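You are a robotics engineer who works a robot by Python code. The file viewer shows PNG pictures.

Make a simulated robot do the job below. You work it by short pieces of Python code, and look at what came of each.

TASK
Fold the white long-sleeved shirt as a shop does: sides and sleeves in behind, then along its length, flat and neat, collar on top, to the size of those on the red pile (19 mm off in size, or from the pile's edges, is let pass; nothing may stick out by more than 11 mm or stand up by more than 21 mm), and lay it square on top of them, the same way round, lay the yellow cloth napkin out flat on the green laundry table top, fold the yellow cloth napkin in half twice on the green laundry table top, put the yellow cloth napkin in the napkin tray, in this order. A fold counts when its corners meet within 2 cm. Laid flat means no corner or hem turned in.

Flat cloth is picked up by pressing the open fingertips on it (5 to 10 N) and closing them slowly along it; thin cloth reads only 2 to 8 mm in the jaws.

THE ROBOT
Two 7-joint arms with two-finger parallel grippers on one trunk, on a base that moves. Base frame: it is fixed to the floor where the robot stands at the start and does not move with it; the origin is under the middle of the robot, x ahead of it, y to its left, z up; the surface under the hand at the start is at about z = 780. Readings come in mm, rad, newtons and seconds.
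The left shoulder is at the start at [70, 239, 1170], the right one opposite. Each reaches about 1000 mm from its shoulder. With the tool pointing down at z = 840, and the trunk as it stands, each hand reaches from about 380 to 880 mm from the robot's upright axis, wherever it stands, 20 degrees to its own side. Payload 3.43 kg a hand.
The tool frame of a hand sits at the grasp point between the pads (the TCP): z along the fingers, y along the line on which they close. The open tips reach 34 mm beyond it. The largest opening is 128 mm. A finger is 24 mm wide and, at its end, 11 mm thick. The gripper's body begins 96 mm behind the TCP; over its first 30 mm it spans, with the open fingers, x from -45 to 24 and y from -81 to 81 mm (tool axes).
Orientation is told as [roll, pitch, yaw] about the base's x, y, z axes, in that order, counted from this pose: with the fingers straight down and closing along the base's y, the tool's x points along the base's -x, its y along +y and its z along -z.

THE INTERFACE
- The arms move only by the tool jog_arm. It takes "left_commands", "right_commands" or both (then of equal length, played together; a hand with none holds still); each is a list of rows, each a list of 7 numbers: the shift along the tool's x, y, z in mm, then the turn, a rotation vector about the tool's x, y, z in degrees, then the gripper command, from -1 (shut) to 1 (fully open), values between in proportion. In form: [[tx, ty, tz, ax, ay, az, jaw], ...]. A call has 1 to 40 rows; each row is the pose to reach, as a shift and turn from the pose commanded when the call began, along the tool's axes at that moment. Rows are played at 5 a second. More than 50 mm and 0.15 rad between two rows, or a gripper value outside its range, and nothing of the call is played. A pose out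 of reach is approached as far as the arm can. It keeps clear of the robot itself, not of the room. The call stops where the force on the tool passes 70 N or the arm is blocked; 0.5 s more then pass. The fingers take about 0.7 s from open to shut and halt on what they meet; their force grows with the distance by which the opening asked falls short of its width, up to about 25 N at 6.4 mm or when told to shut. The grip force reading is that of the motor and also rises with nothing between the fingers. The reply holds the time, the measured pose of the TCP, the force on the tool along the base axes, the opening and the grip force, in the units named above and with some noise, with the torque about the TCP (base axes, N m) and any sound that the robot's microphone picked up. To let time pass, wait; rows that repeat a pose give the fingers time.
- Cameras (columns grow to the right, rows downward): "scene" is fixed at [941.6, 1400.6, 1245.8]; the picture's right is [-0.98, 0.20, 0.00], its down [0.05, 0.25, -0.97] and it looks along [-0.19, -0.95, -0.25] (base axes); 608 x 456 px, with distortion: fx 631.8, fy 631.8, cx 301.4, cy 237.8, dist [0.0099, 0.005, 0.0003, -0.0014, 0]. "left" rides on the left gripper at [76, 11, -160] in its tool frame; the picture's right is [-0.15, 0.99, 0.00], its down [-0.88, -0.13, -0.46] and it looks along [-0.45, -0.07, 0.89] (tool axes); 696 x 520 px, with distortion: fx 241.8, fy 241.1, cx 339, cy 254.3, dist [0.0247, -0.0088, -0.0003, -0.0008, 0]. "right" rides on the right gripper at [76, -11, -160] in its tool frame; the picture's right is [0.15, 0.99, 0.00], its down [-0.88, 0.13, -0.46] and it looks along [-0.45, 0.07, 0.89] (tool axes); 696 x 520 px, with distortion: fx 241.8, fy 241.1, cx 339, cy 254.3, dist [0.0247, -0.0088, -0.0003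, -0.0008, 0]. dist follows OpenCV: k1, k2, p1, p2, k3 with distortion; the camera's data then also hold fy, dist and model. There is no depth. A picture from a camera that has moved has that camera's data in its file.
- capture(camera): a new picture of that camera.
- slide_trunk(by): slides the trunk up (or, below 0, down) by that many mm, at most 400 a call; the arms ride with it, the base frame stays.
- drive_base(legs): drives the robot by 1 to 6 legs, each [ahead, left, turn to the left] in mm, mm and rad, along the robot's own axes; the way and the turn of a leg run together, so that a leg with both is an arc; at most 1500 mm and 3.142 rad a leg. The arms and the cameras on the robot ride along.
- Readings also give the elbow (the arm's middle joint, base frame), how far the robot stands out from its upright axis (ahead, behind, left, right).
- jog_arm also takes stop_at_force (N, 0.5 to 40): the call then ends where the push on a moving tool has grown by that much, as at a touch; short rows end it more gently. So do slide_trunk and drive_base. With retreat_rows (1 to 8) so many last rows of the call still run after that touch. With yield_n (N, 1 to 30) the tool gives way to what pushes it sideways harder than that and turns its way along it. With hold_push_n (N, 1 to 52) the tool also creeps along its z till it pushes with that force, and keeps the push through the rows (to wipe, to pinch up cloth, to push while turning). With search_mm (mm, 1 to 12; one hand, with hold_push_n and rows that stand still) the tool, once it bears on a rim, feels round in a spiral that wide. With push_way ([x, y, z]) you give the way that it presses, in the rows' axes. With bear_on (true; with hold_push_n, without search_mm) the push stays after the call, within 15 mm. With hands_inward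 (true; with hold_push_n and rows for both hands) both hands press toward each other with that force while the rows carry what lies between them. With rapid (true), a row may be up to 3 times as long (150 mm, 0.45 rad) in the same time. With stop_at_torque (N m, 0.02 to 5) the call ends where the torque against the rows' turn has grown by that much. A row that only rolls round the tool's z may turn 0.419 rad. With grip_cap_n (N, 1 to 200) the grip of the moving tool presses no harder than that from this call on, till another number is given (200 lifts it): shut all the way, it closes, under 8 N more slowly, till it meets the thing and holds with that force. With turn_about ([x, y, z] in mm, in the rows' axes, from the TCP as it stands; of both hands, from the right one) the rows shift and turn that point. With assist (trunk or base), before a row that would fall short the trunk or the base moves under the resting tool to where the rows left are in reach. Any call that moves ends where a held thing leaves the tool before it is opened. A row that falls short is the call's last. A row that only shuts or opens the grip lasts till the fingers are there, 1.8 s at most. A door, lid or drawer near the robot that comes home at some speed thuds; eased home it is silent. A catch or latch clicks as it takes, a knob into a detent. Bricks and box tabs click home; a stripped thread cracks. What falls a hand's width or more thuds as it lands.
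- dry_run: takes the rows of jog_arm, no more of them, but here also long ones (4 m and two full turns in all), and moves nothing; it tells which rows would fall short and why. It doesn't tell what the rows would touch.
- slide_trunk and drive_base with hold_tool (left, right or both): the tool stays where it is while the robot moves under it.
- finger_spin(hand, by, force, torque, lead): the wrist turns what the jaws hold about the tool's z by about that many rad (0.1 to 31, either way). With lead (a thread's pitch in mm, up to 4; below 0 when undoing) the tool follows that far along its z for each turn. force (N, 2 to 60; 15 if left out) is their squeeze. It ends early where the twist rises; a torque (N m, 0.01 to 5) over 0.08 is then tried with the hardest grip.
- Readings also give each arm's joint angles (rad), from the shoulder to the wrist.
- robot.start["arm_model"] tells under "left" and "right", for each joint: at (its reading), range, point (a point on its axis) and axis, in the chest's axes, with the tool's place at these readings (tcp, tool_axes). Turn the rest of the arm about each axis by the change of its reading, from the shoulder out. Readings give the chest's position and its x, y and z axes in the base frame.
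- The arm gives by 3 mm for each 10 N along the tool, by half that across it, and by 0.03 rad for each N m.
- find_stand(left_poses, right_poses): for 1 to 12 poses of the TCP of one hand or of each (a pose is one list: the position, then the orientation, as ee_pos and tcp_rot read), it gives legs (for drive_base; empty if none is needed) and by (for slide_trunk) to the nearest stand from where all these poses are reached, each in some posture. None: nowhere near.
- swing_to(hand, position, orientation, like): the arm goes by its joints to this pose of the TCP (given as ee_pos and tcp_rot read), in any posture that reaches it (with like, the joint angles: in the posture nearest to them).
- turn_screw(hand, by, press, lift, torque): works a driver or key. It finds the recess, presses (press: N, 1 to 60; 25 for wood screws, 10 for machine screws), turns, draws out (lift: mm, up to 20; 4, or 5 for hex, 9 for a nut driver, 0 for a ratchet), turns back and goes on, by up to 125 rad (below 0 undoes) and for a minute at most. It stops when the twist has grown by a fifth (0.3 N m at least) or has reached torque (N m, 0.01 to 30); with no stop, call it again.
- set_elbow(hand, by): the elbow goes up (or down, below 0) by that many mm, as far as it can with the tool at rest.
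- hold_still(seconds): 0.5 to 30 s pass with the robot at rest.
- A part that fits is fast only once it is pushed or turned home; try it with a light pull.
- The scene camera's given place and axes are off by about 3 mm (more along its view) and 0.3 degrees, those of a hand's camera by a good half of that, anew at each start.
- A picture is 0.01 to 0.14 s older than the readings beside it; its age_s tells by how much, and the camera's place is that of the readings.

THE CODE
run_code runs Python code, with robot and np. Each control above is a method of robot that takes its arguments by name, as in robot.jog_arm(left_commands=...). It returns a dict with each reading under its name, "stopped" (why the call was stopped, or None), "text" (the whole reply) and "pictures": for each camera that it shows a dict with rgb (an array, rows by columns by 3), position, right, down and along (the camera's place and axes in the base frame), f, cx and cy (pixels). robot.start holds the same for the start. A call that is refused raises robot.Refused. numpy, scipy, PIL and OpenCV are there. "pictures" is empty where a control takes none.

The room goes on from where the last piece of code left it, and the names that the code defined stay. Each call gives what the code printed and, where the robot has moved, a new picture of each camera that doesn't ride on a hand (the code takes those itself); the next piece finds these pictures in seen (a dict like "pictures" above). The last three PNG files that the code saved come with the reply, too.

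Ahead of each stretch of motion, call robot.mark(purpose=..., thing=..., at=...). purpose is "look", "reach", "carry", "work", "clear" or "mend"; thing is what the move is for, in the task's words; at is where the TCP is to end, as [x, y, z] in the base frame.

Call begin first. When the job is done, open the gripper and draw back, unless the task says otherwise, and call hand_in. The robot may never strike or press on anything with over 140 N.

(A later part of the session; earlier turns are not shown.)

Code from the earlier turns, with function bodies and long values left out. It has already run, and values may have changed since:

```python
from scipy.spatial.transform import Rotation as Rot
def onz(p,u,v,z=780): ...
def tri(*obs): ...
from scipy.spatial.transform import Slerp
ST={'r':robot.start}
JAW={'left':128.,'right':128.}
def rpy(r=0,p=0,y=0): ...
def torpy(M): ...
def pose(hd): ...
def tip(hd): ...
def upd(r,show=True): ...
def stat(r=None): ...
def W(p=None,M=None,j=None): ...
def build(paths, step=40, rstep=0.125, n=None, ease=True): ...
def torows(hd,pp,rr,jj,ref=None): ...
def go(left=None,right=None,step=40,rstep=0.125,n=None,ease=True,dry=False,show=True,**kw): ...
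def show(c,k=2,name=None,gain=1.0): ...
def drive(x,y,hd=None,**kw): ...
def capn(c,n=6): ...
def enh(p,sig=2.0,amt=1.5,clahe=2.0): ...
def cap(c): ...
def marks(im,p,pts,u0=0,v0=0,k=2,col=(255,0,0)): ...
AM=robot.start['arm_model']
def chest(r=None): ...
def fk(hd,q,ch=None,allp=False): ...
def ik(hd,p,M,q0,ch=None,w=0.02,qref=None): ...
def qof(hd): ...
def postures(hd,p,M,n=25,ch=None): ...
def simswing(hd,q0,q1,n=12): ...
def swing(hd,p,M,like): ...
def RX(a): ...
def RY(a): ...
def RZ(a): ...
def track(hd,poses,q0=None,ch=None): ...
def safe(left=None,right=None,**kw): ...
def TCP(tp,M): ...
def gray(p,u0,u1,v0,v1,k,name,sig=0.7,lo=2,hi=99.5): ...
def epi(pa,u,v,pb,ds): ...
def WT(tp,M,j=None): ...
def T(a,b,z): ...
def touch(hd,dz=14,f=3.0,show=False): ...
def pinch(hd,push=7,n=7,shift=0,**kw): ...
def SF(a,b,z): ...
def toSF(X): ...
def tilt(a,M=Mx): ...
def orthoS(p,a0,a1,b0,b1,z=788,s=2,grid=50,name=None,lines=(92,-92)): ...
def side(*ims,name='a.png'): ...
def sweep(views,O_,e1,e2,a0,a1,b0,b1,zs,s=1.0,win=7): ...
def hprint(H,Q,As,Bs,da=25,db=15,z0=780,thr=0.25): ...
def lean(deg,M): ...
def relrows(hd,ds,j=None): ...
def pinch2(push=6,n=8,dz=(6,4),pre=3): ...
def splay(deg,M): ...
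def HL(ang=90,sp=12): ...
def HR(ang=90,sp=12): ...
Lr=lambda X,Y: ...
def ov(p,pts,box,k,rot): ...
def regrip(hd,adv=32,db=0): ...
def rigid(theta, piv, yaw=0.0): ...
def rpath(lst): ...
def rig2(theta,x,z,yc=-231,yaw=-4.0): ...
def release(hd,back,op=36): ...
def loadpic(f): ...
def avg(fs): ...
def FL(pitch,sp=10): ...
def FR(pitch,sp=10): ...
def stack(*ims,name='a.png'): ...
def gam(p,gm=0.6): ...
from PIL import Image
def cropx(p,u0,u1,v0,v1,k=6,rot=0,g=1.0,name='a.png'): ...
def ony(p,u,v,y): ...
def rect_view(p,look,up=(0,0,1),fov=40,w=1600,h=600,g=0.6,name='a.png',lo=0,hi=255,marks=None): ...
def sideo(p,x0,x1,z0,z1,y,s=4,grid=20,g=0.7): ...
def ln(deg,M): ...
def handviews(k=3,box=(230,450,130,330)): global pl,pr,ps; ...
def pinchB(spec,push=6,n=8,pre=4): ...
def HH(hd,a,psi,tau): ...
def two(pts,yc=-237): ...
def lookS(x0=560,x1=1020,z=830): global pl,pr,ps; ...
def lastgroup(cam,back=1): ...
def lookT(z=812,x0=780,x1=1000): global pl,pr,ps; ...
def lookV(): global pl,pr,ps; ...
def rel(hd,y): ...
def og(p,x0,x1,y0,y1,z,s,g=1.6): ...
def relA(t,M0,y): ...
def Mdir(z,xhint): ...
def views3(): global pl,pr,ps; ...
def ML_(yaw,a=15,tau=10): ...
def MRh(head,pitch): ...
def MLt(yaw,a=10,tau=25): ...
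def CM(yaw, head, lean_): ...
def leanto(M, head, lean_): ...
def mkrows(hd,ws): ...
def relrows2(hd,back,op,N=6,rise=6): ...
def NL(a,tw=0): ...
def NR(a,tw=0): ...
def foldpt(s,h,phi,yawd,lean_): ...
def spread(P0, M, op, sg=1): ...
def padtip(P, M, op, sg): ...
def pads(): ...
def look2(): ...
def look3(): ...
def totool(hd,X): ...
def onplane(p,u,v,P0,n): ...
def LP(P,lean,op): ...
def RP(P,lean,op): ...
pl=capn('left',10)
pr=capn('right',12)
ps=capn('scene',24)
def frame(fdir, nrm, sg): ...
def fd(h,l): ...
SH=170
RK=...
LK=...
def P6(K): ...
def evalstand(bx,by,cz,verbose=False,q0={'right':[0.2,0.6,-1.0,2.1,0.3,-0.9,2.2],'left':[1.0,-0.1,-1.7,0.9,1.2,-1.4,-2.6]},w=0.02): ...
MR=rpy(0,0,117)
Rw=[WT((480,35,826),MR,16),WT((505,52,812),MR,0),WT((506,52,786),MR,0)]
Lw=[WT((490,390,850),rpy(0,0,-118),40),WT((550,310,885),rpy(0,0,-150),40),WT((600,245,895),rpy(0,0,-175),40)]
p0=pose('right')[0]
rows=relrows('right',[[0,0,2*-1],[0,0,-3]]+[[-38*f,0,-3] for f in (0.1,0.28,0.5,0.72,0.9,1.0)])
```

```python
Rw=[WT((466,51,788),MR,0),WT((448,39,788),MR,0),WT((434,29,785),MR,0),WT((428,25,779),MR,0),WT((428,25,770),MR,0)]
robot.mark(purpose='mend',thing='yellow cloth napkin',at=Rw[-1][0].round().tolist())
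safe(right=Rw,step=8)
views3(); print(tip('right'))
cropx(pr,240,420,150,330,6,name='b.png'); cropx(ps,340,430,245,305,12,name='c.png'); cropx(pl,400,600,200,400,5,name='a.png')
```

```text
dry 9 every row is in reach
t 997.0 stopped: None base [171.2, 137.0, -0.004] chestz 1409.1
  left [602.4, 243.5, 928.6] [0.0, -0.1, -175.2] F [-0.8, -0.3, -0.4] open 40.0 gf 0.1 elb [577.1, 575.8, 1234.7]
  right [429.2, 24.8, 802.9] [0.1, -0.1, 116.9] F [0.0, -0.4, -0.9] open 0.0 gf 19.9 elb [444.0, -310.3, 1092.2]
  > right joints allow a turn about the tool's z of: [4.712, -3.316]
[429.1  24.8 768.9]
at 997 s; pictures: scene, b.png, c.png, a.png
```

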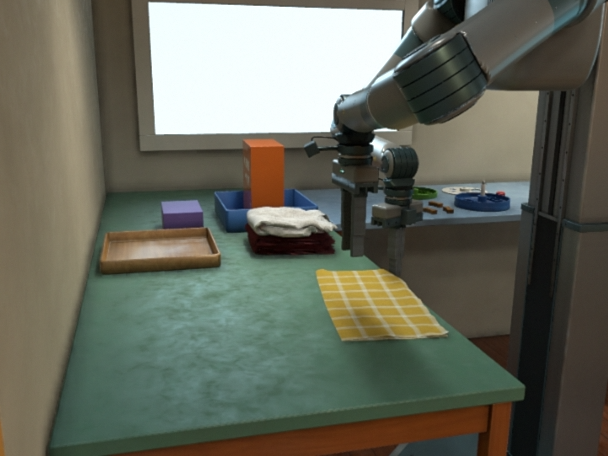

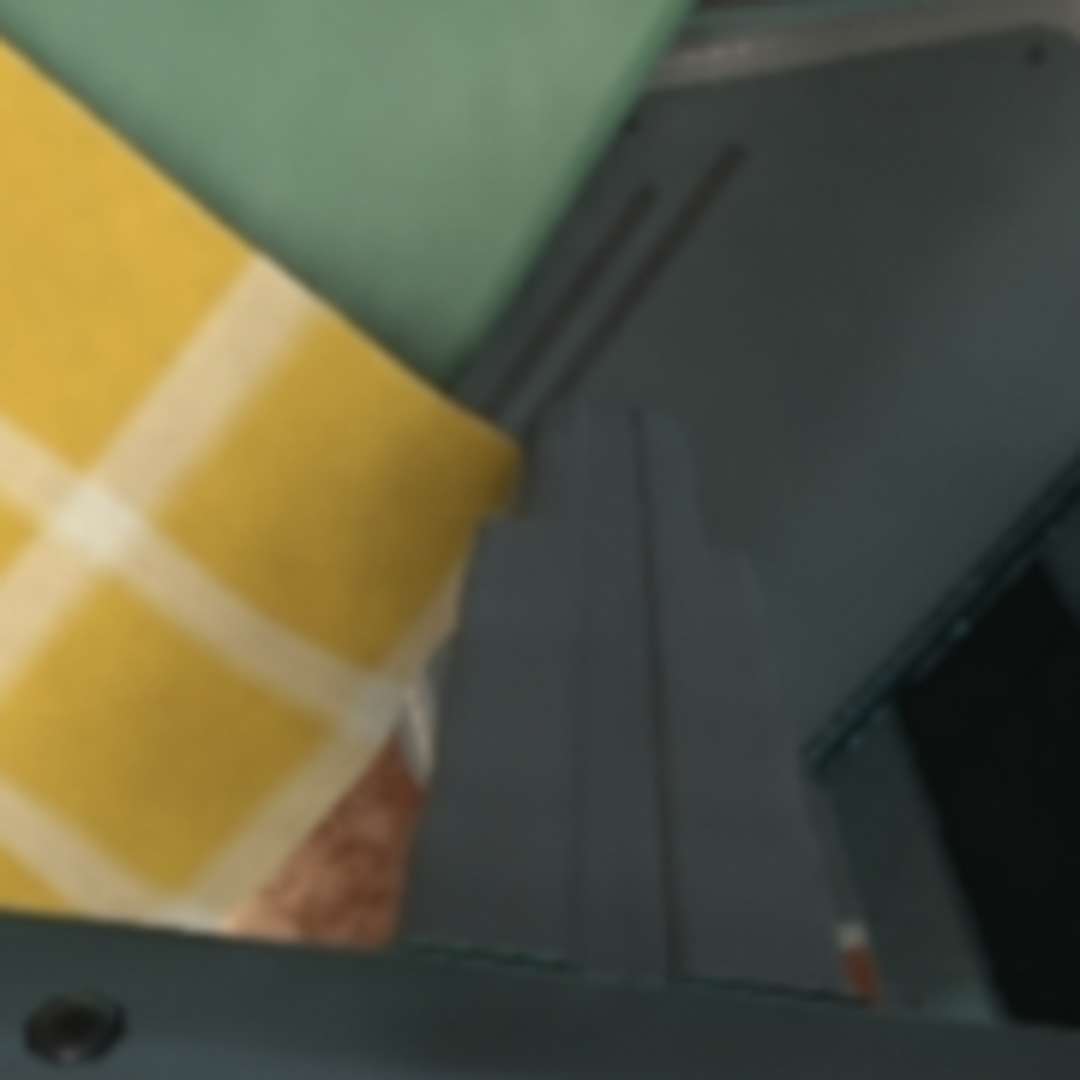

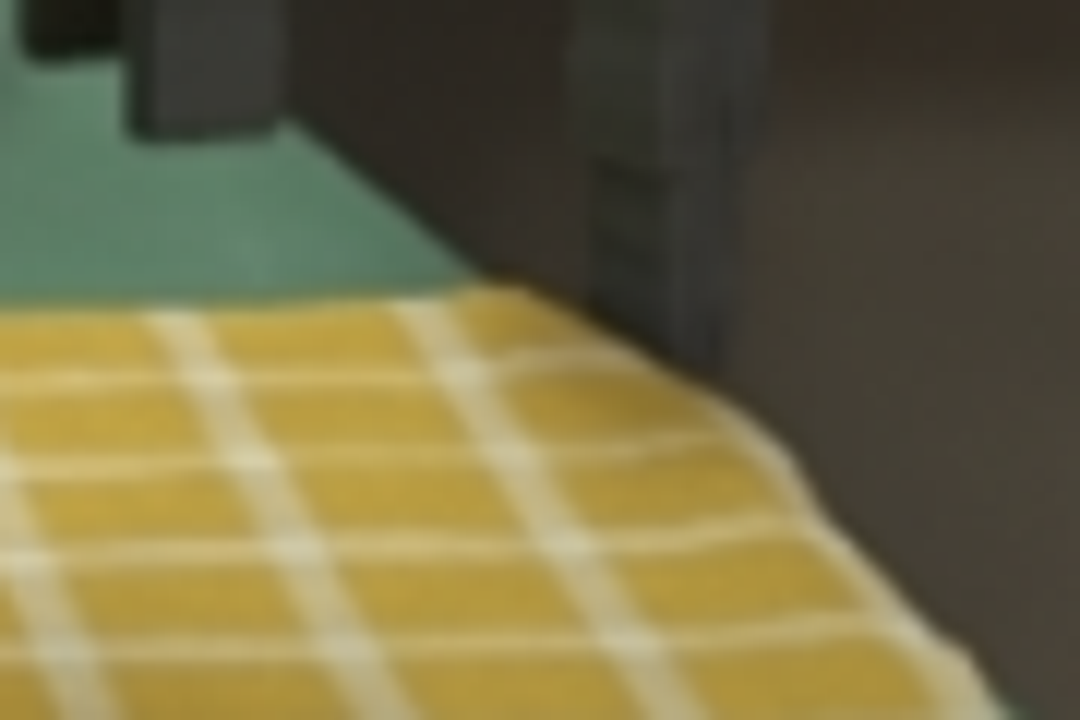

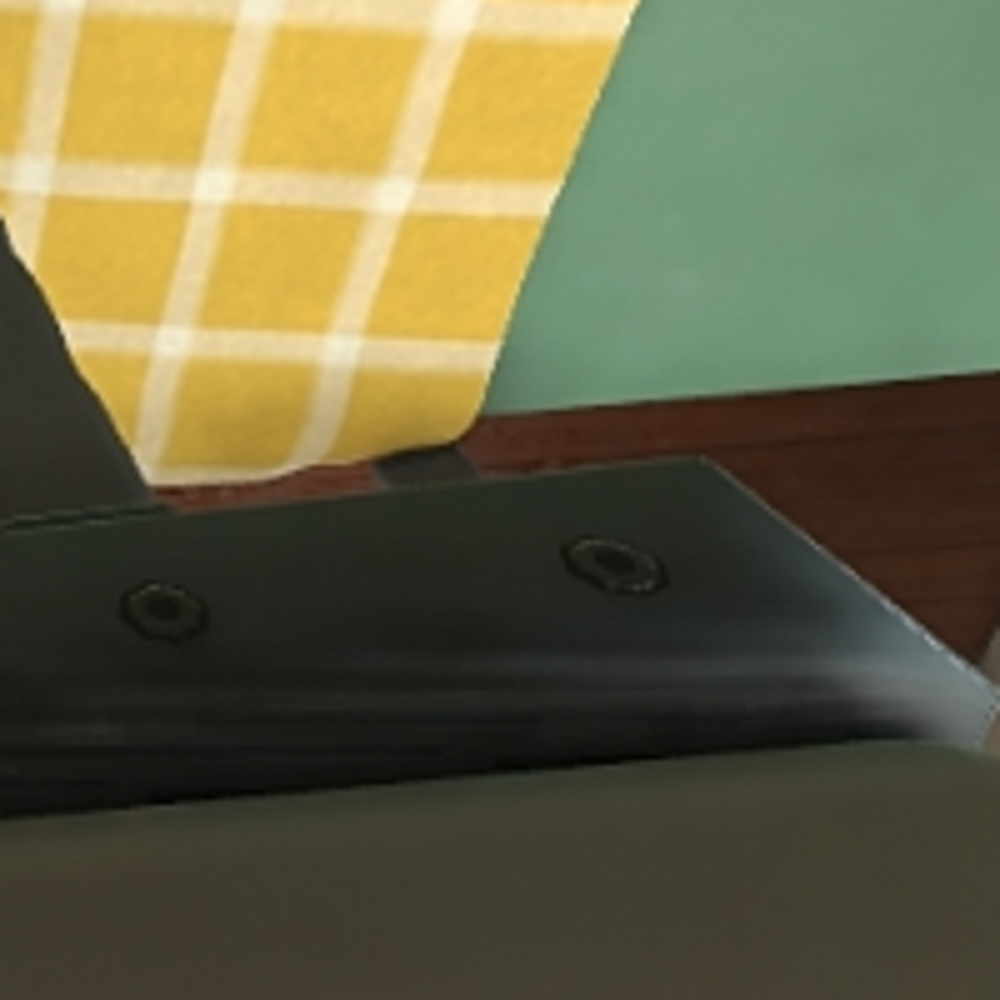

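```python
robot.mark(purpose='reach',thing='yellow cloth napkin',at=(pose('right')[0]+[-110,0,0]).round().tolist())
drive(61,137,0.0,hold_tool='left')
views3(); print(tip('right'),tip('left'))
Image.fromarray(pr['rgb']).resize((1392,1040),Image.BICUBIC).save('b.png'); cropx(ps,340,430,245,305,12,name='c.png'); cropx(pl,400,600,200,400,5,name='a.png')
```

```text
t 999.9 stopped: None base [64.5, 138.1, 0.001] chestz 1408.2
  left [604.2, 244.3, 929.2] [0.0, -0.2, -174.8] F [-0.7, -0.3, -0.1] open 40.0 gf 0.0 elb [491.6, 553.3, 1250.2]
  right [323.0, 26.1, 802.3] [0.1, -0.1, 117.4] F [0.5, 0.4, -0.5] open 0.0 gf 19.6 elb [340.4, -307.6, 1090.9]
[322.9  26.1 768.3] [604.1 244.3 895.2]
at 1000 s; pictures: scene, b.png, c.png, a.png
```

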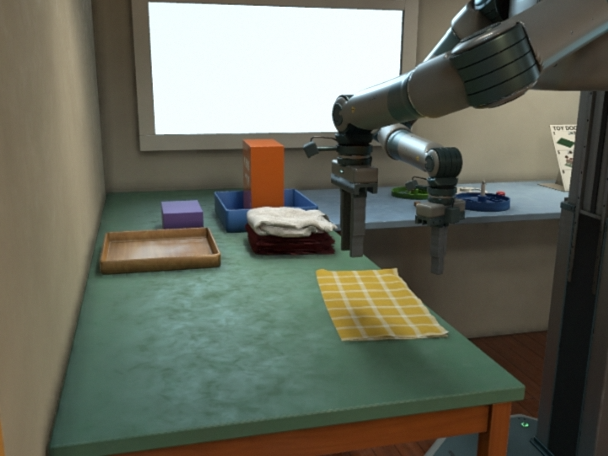

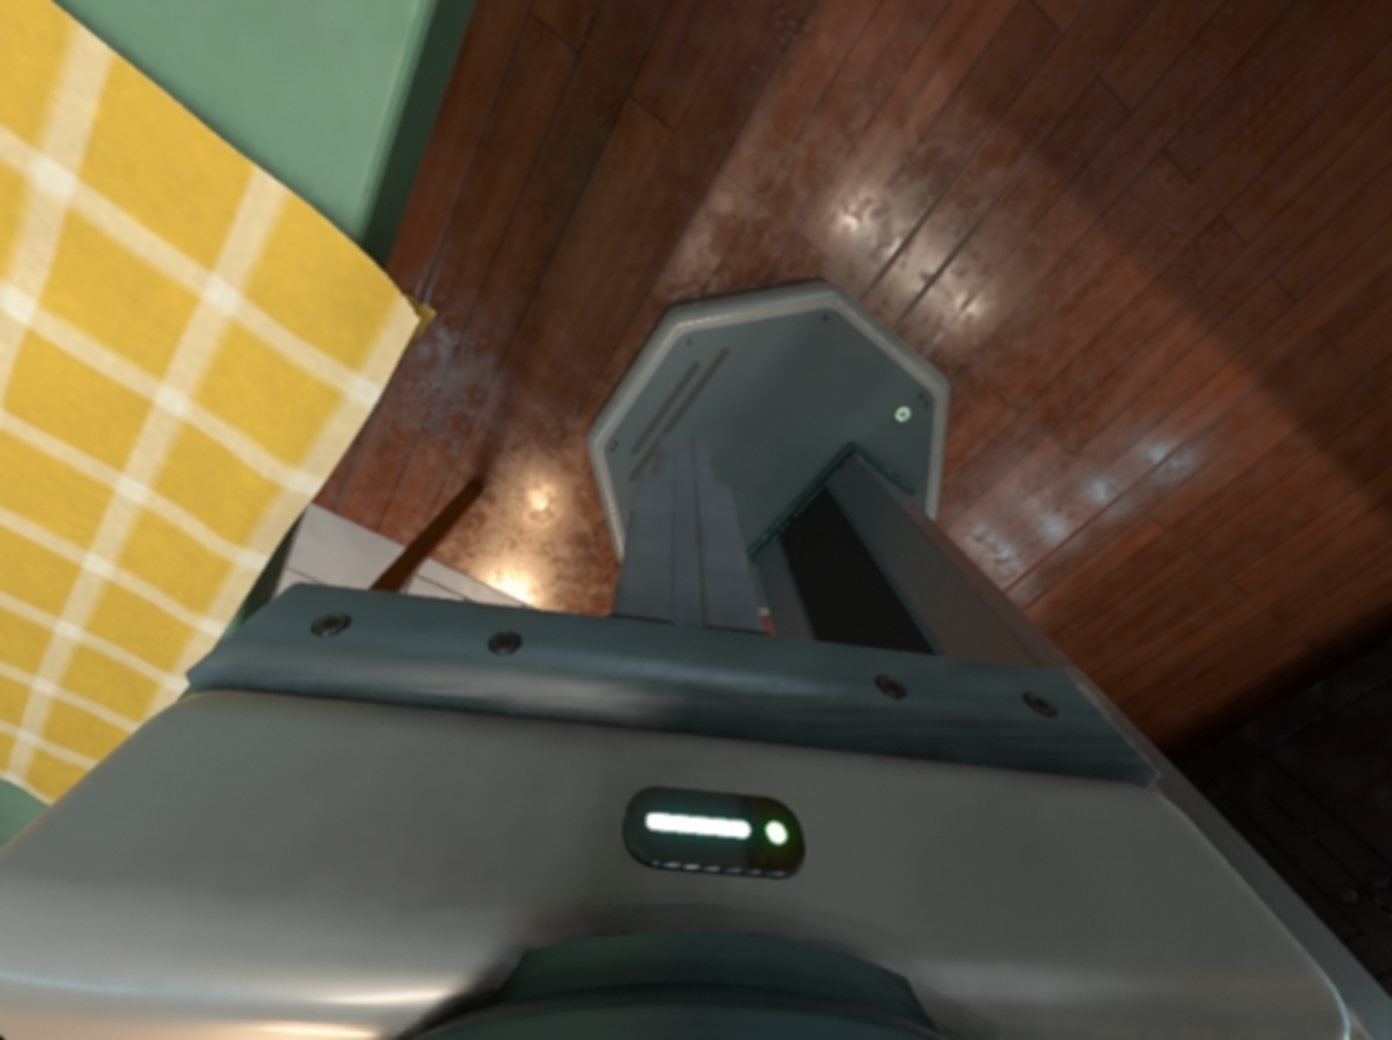

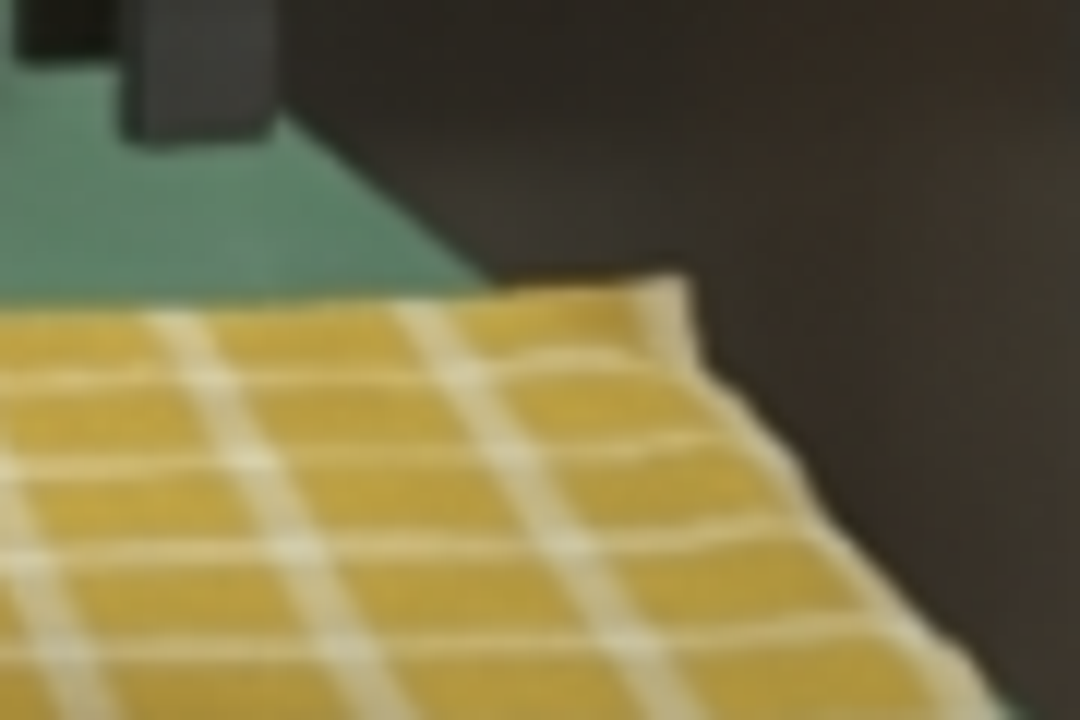

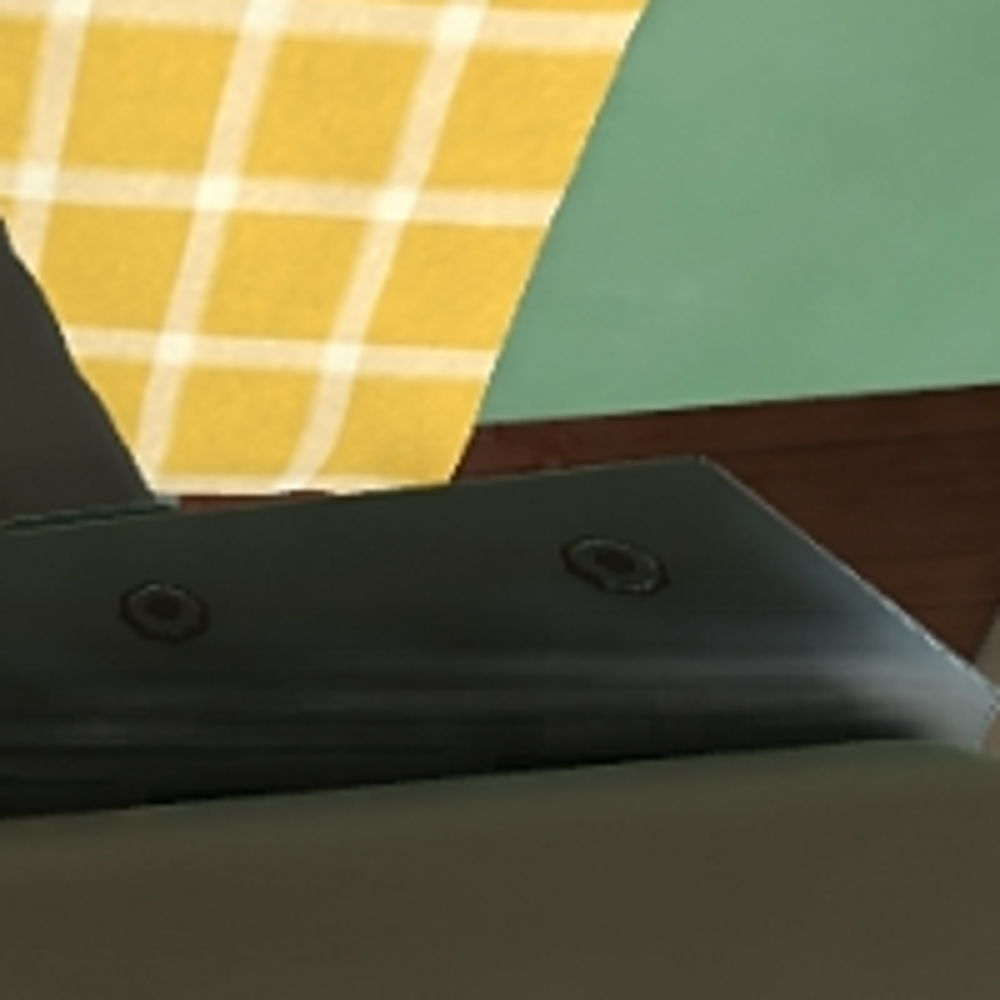

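```python
print('top',tri((pr,210.5,160),(ps,340+688/12,245+278/12)),onz(pr,210.5,160,784),'bottom',onz(pr,218.5,156.3,779))
print('table edge',onz(pr,180.5,121,779),onz(pr,218,2,779), 'side/edge cross',onz(pr,180,123,782))
MR0=CM(-65,25,55)
TIPR=np.array([447.,36.,783.])
def slerpM(A,B,t): return Slerp([0,1],Rot.from_matrix(np.array([A,B])))(t).as_matrix()
Rw=[WT((345,22,778),CM(72,25,14),10),WT((365,18,785),CM(26,25,28),20),WT((385,15,787),CM(-20,25,42),30),WT((402,15,786),MR0,36)]
r=go(right=Rw,dry=True)
r=go(right=Rw+[WT(TIPR,MR0,0)]+[WT(p,M) for p,M in RK[1:]],dry=True)
```

```text
top (array([422.9,  27.8, 792.6]), [array([0.2, 0.2]), array([-0.1,  0. ])]) [425.9  31.  784. ] bottom [424.1  27.4 779. ]
table edge [452.1  21.7 779. ] [454.9 -45.5 779. ] side/edge cross [450.5  22.1 782. ]
dry 28 every row is in reach
dry 52 right hand would fall short: row 23 (row 23: the arm would meet the robot's body; short by 1.0 mm and 0.105 rad; another posture of the arm reaches the last pose; with assist the robot looks for a place from which the rows are in reach)
at 1000 s; pictures: scene
```

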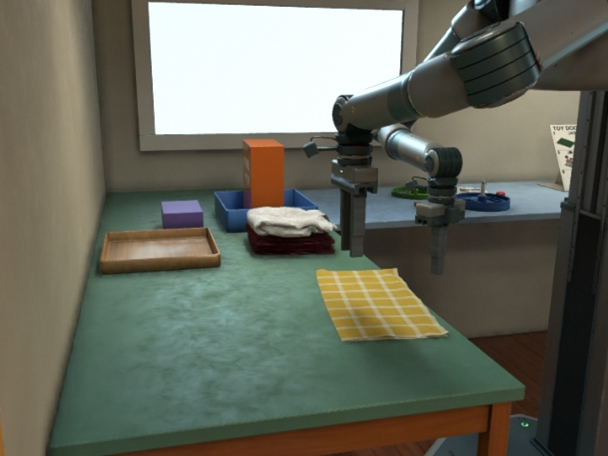

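```python
MR0=CM(-63,27,52); yv=MR0[:,1]
low=np.array([443.,37.5,759.]); cin=low+yv*22; pre=cin-np.array([np.cos(np.radians(27)),np.sin(np.radians(27)),0])*52
print(cin,pre,low+yv*44)
Rw=[WT((345,22,776),CM(72,27,13),10),WT((365,18,780),CM(27,27,26),22),WT((387,16,780),CM(-18,27,39),34),WT(pre,MR0,44)]
r=go(right=Rw+[WT(cin,MR0,44),WT((444,38,783),MR0,0)],dry=True)
if 'every row' in r['text']:
    robot.mark(purpose='reach',thing='yellow cloth napkin',at=Rw[-1][0].round().tolist())
    go(right=Rw)
    views3(); print(tip('right'))
    Image.fromarray(pr['rgb']).resize((1392,1040),Image.BICUBIC).save('b.png'); cropx(ps,340,470,215,305,9,name='c.png')
```

```text
[455.06828461  43.64909814 776.33623658] [408.73594535  20.04159215 776.33623658] [467.13656921  49.79819628 793.67247316]
dry 30 every row is in reach
t 1006.8 stopped: None base [64.6, 138.1, 0.001] chestz 1410.7
  left [602.9, 244.6, 928.7] [0.0, -0.2, -174.8] F [-0.2, 0.4, -0.2] open 40.0 gf 0.1 elb [490.4, 552.5, 1255.2]
  right [383.5, 9.1, 796.4] [52.1, 0.1, -63.1] F [-0.7, -0.1, 0.4] open 44.1 gf 0.1 elb [-36.1, -274.5, 1053.6]
  > right joints allow a turn about the tool's z of: [2.443, -6.283]
[407.4  21.2 775.5]
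at 1007 s; pictures: scene, a.png, b.png, c.png
```

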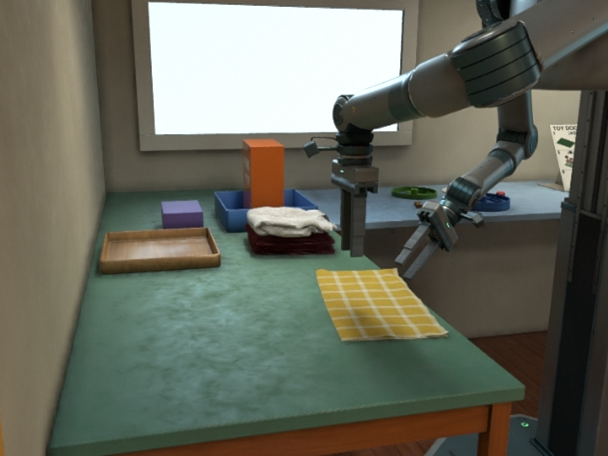

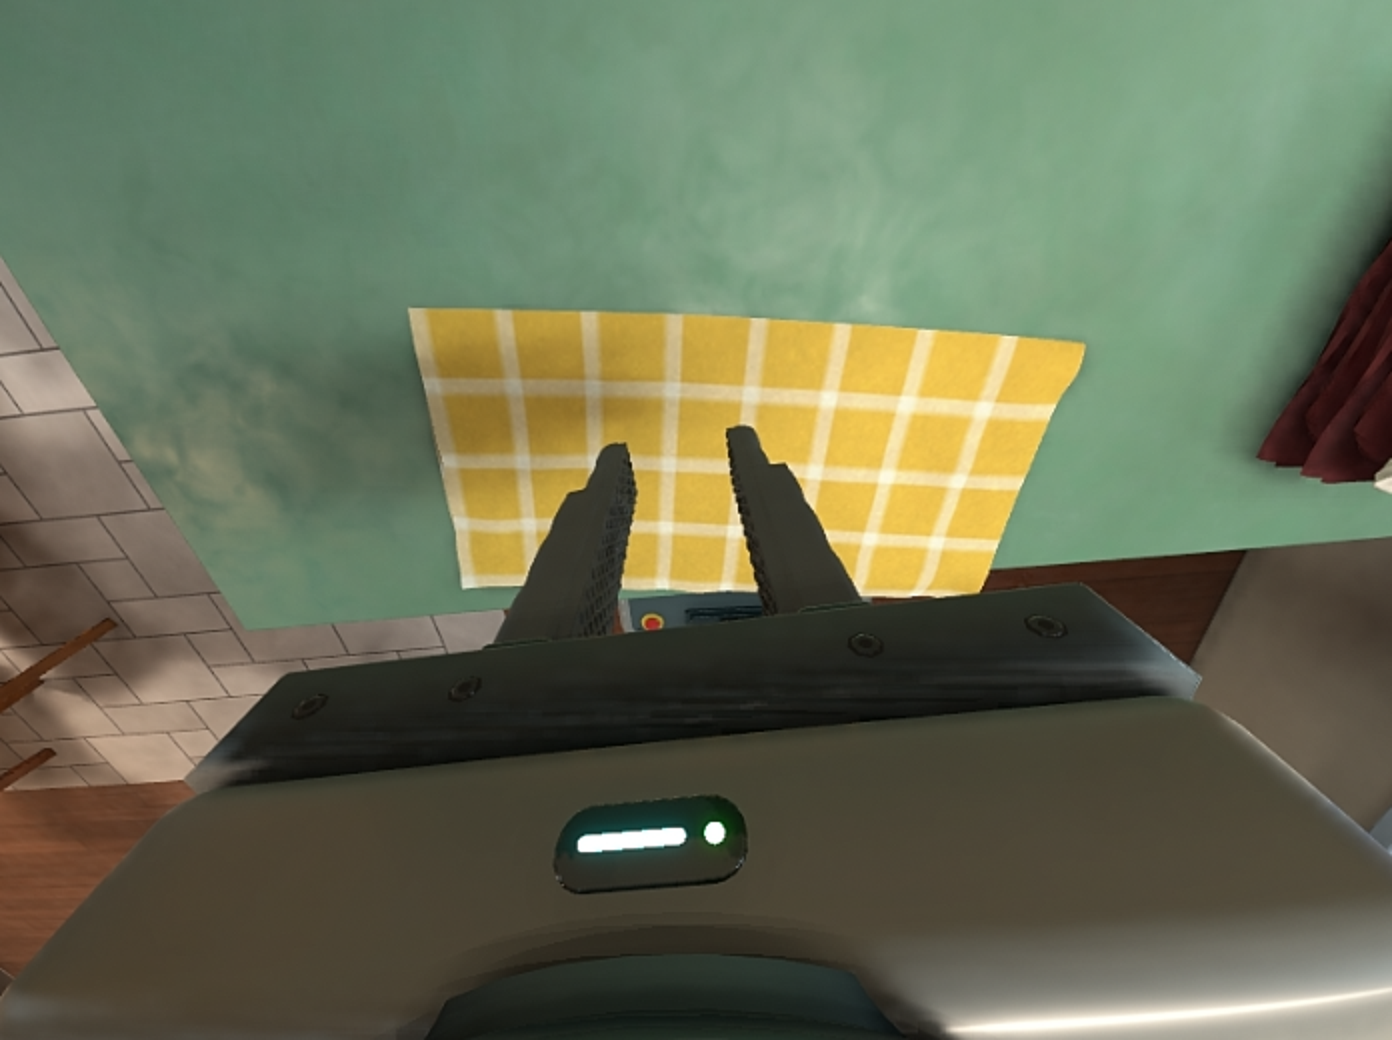

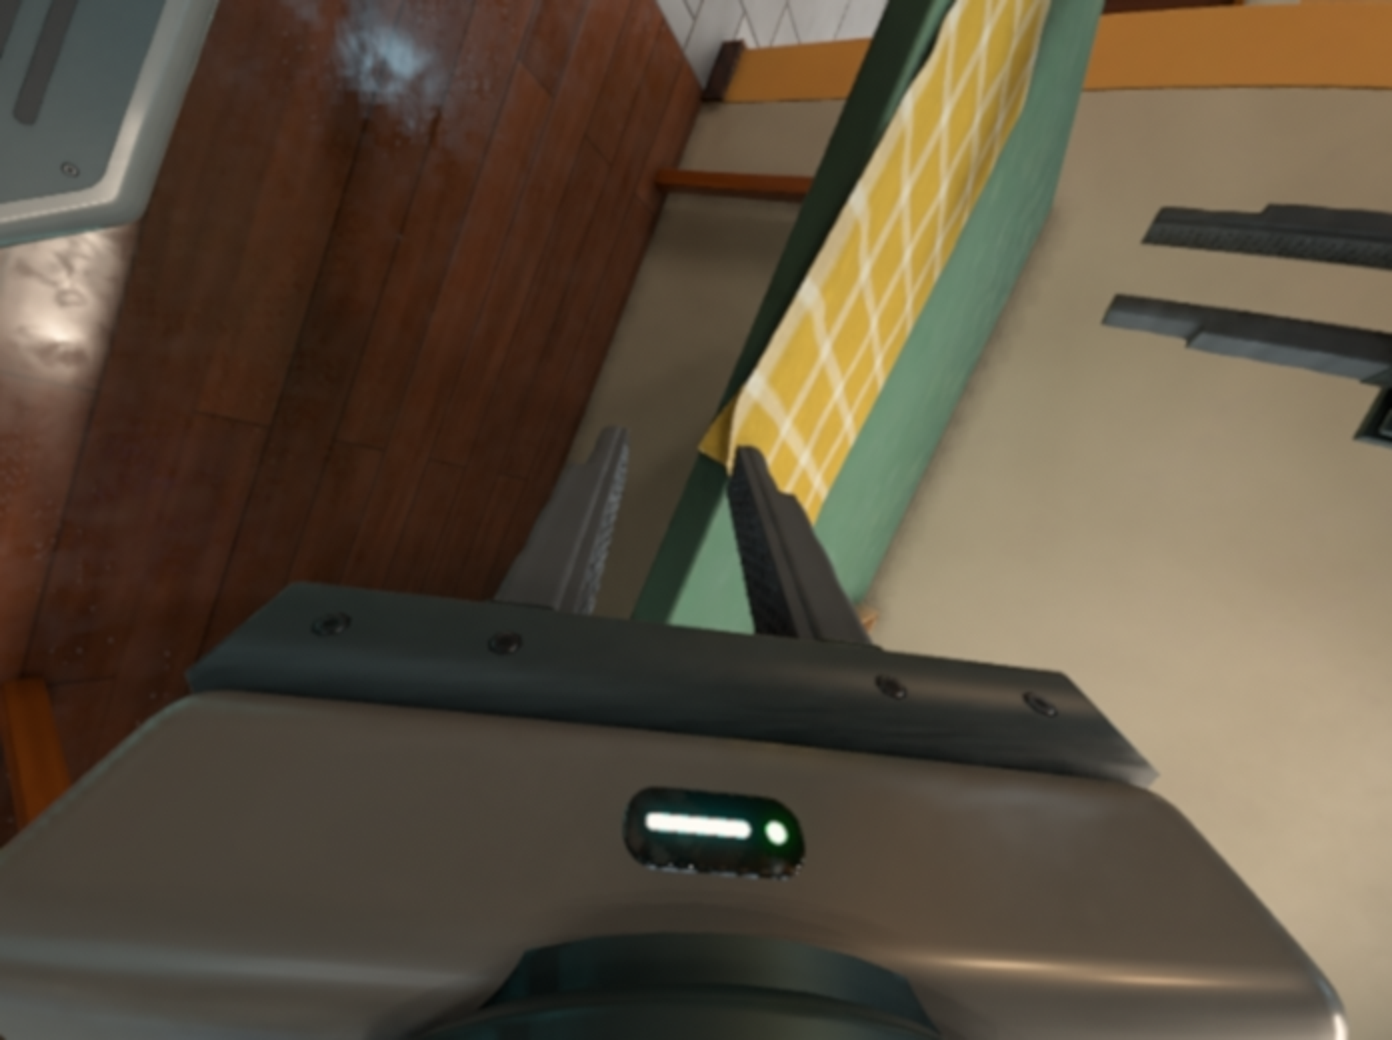

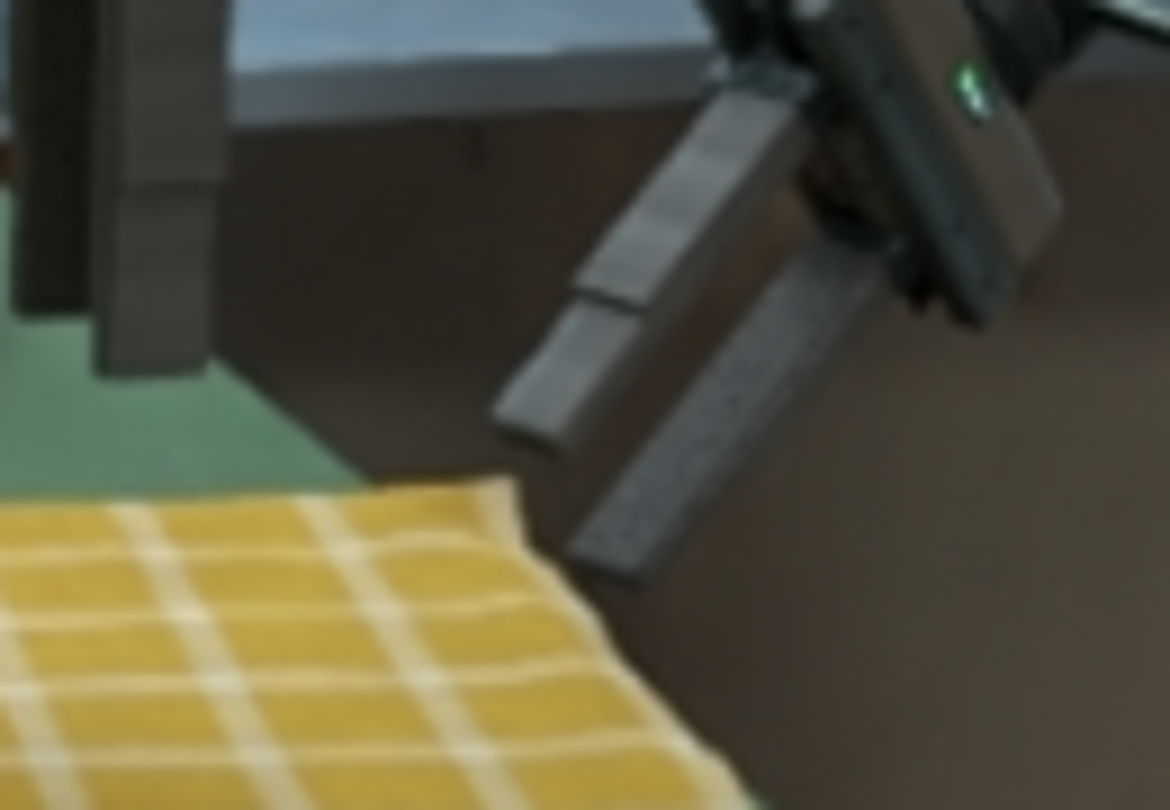

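```python
print(onplane(pr,349,224,np.array([0,27.,0]),np.array([0,1.,0])).round(1),onplane(pr,364.5,236,np.array([0,28.,0]),np.array([0,1.,0])).round(1))
low=np.array([442.5,37.5,757.]); cin=low+yv*25
Rw=[WT(cin-[28,14,0],MR0,50),WT(cin,MR0,50),WT(np.array([443,37.7,769])+yv*13,MR0,26),WT((444,38,782.5),MR0,0)]
robot.mark(purpose='reach',thing='yellow cloth napkin',at=Rw[-1][0].round().tolist())
safe(right=Rw,n=12)
views3(); print(tip('right'))
cropx(pr,270,430,130,290,7,name='b.png'); cropx(ps,340,470,215,305,9,name='c.png')
```

```text
[361.6  27.  807.4] [440.2  28.  782.4]
dry 12 every row is in reach
t 1009.7 stopped: stopped in row 11 (right hand): the held thing left the tool; the commanded pose is now the measured one base [64.6, 138.1, 0.001] chestz 1409.8
  left [602.9, 244.7, 928.7] [0.0, -0.2, -174.8] F [-0.4, -0.6, -0.3] open 40.0 gf 0.1 elb [490.4, 552.5, 1255.2]
  right [420.8, 26.2, 802.8] [51.7, 0.1, -62.7] F [0.1, 0.1, 0.9] open 3.0 gf 1.2 elb [5.4, -268.4, 1035.9]
  > right joints allow a turn about the tool's z of: [2.269, -6.283]
  > stopped in row 11 (right hand): the held thing left the tool; the commanded pose is now the measured one
[444.5  38.4 781.7]
at 1010 s; pictures: scene, a.png, b.png, c.png
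```

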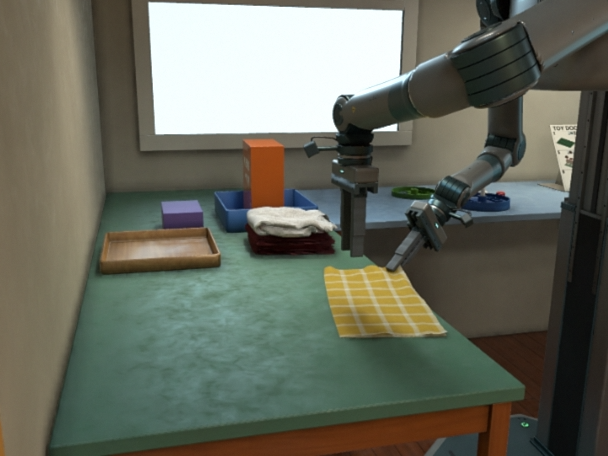

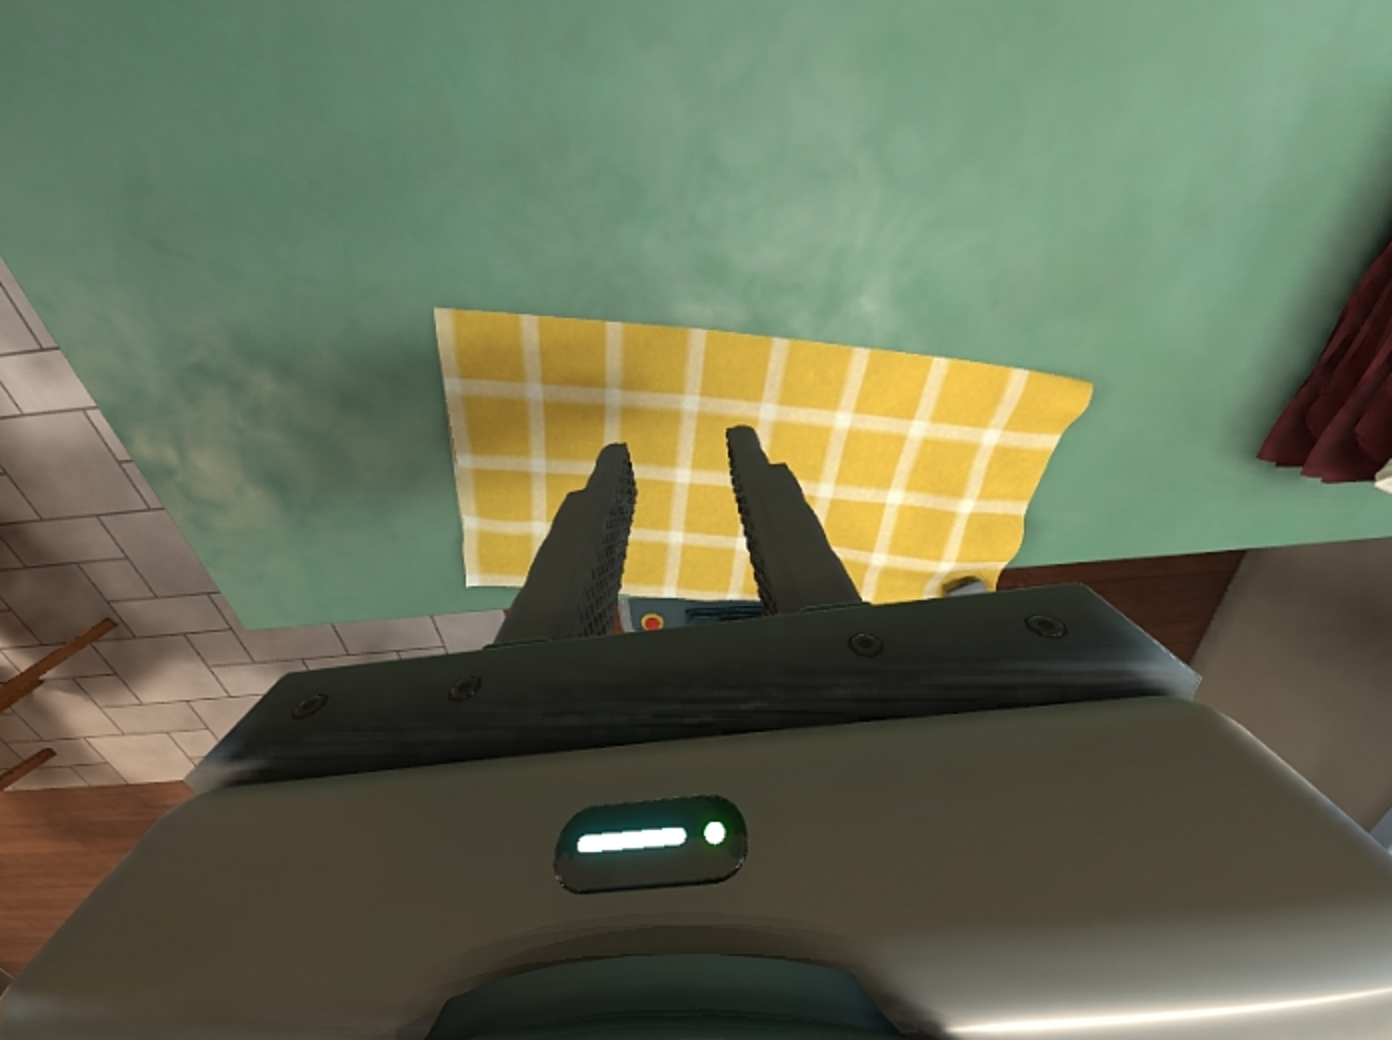

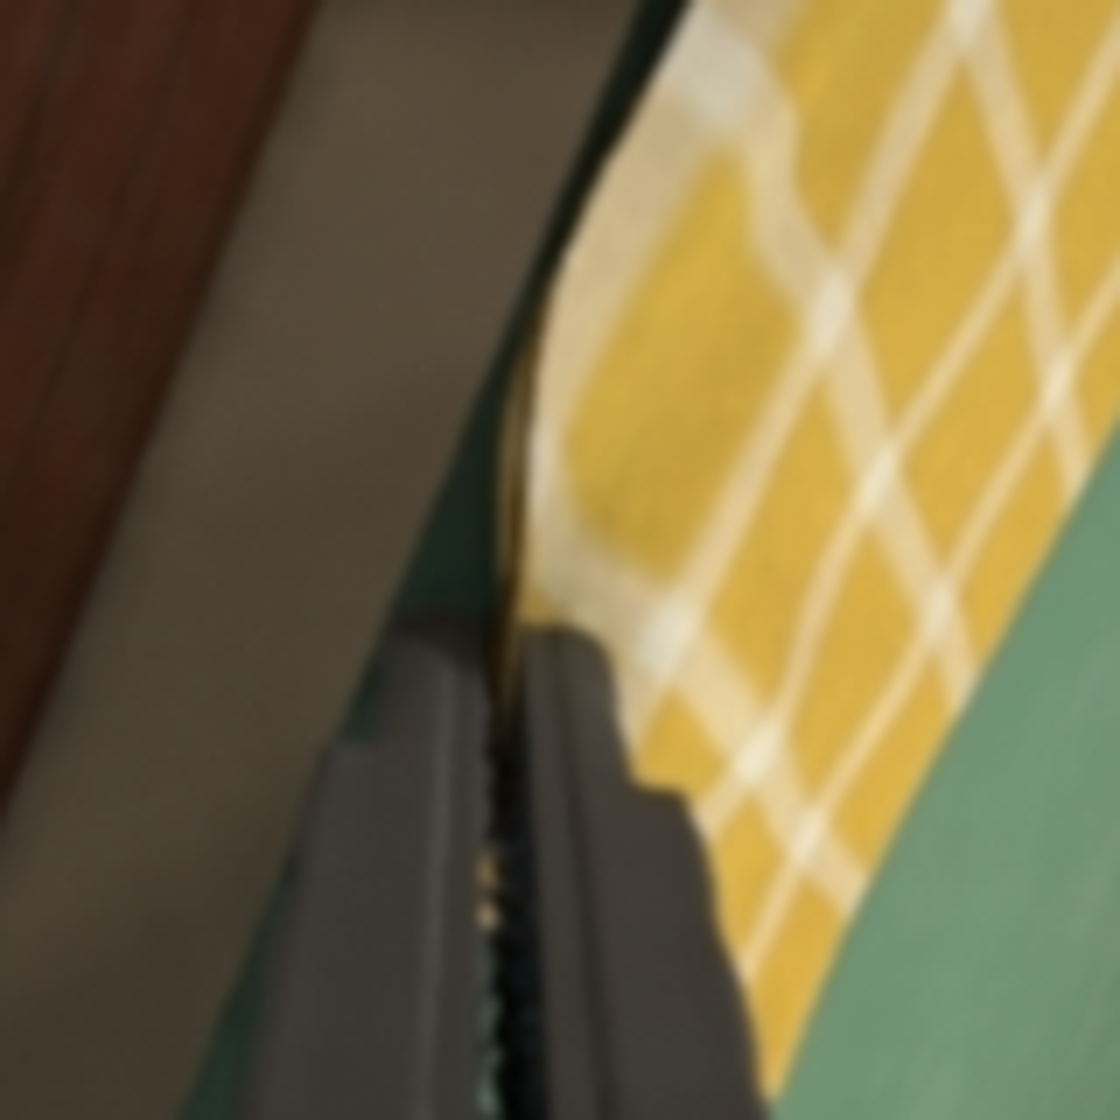

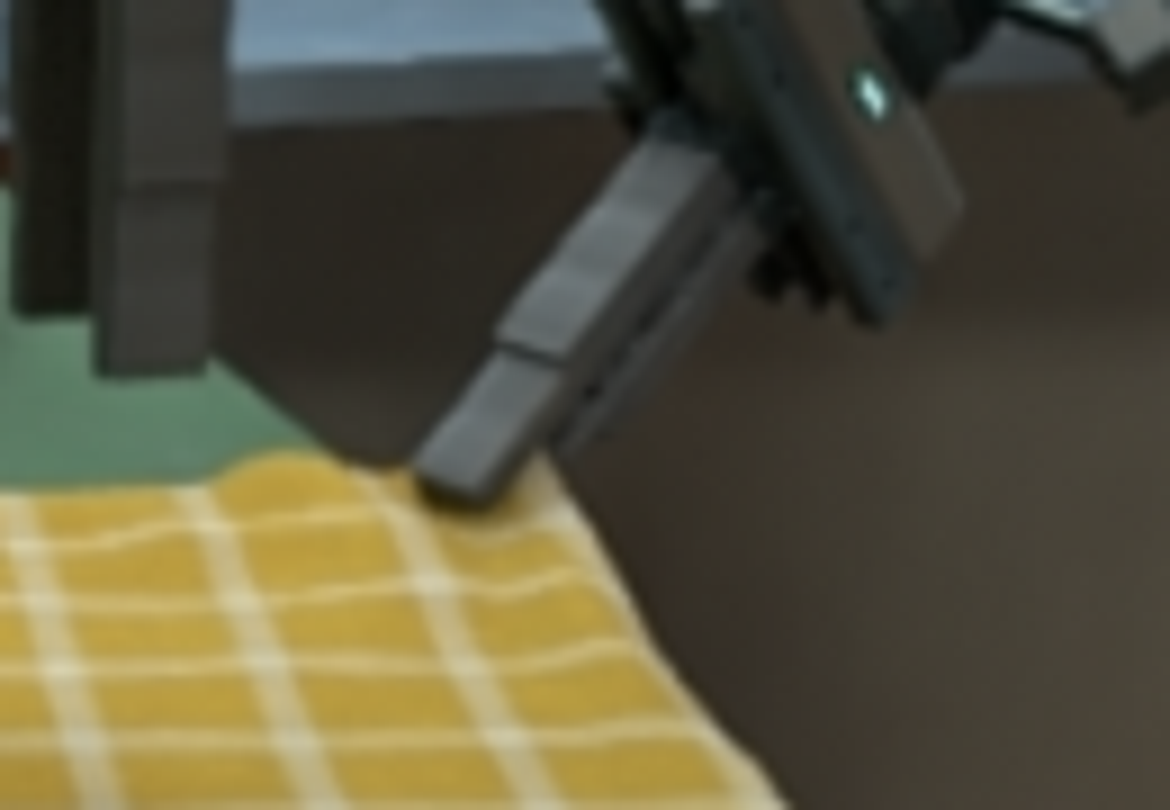

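```python
robot.mark(purpose='reach',thing='yellow cloth napkin',at=pose('right')[0].round().tolist())
r=upd(robot.jog_arm(right_commands=relrows('right',[[0,0,1.5]],0))); JAW['right']=0.
views3(); print(tip('right'))
og(pl,400,700,-40,450,782,2.6,1.2).save('a.png'); cropx(pr,290,400,170,290,9,name='b.png'); cropx(ps,350,420,240,290,16,name='c.png')
```

```text
t 1010.4 stopped: None base [64.6, 138.1, 0.001] chestz 1409.8
  left [602.9, 244.7, 928.7] [0.0, -0.2, -174.8] F [-0.1, 1.2, 0.3] open 40.0 gf 0.1 elb [490.4, 552.5, 1255.2]
  right [421.5, 26.8, 803.4] [51.7, 0.2, -62.7] F [-0.2, 0.4, 1.1] open 2.3 gf 24.9 elb [5.4, -268.4, 1035.9]
  > right joints allow a turn about the tool's z of: [2.269, -6.283]
[445.2  39.1 782.3]
at 1010 s; pictures: scene, a.png, b.png, c.png
```

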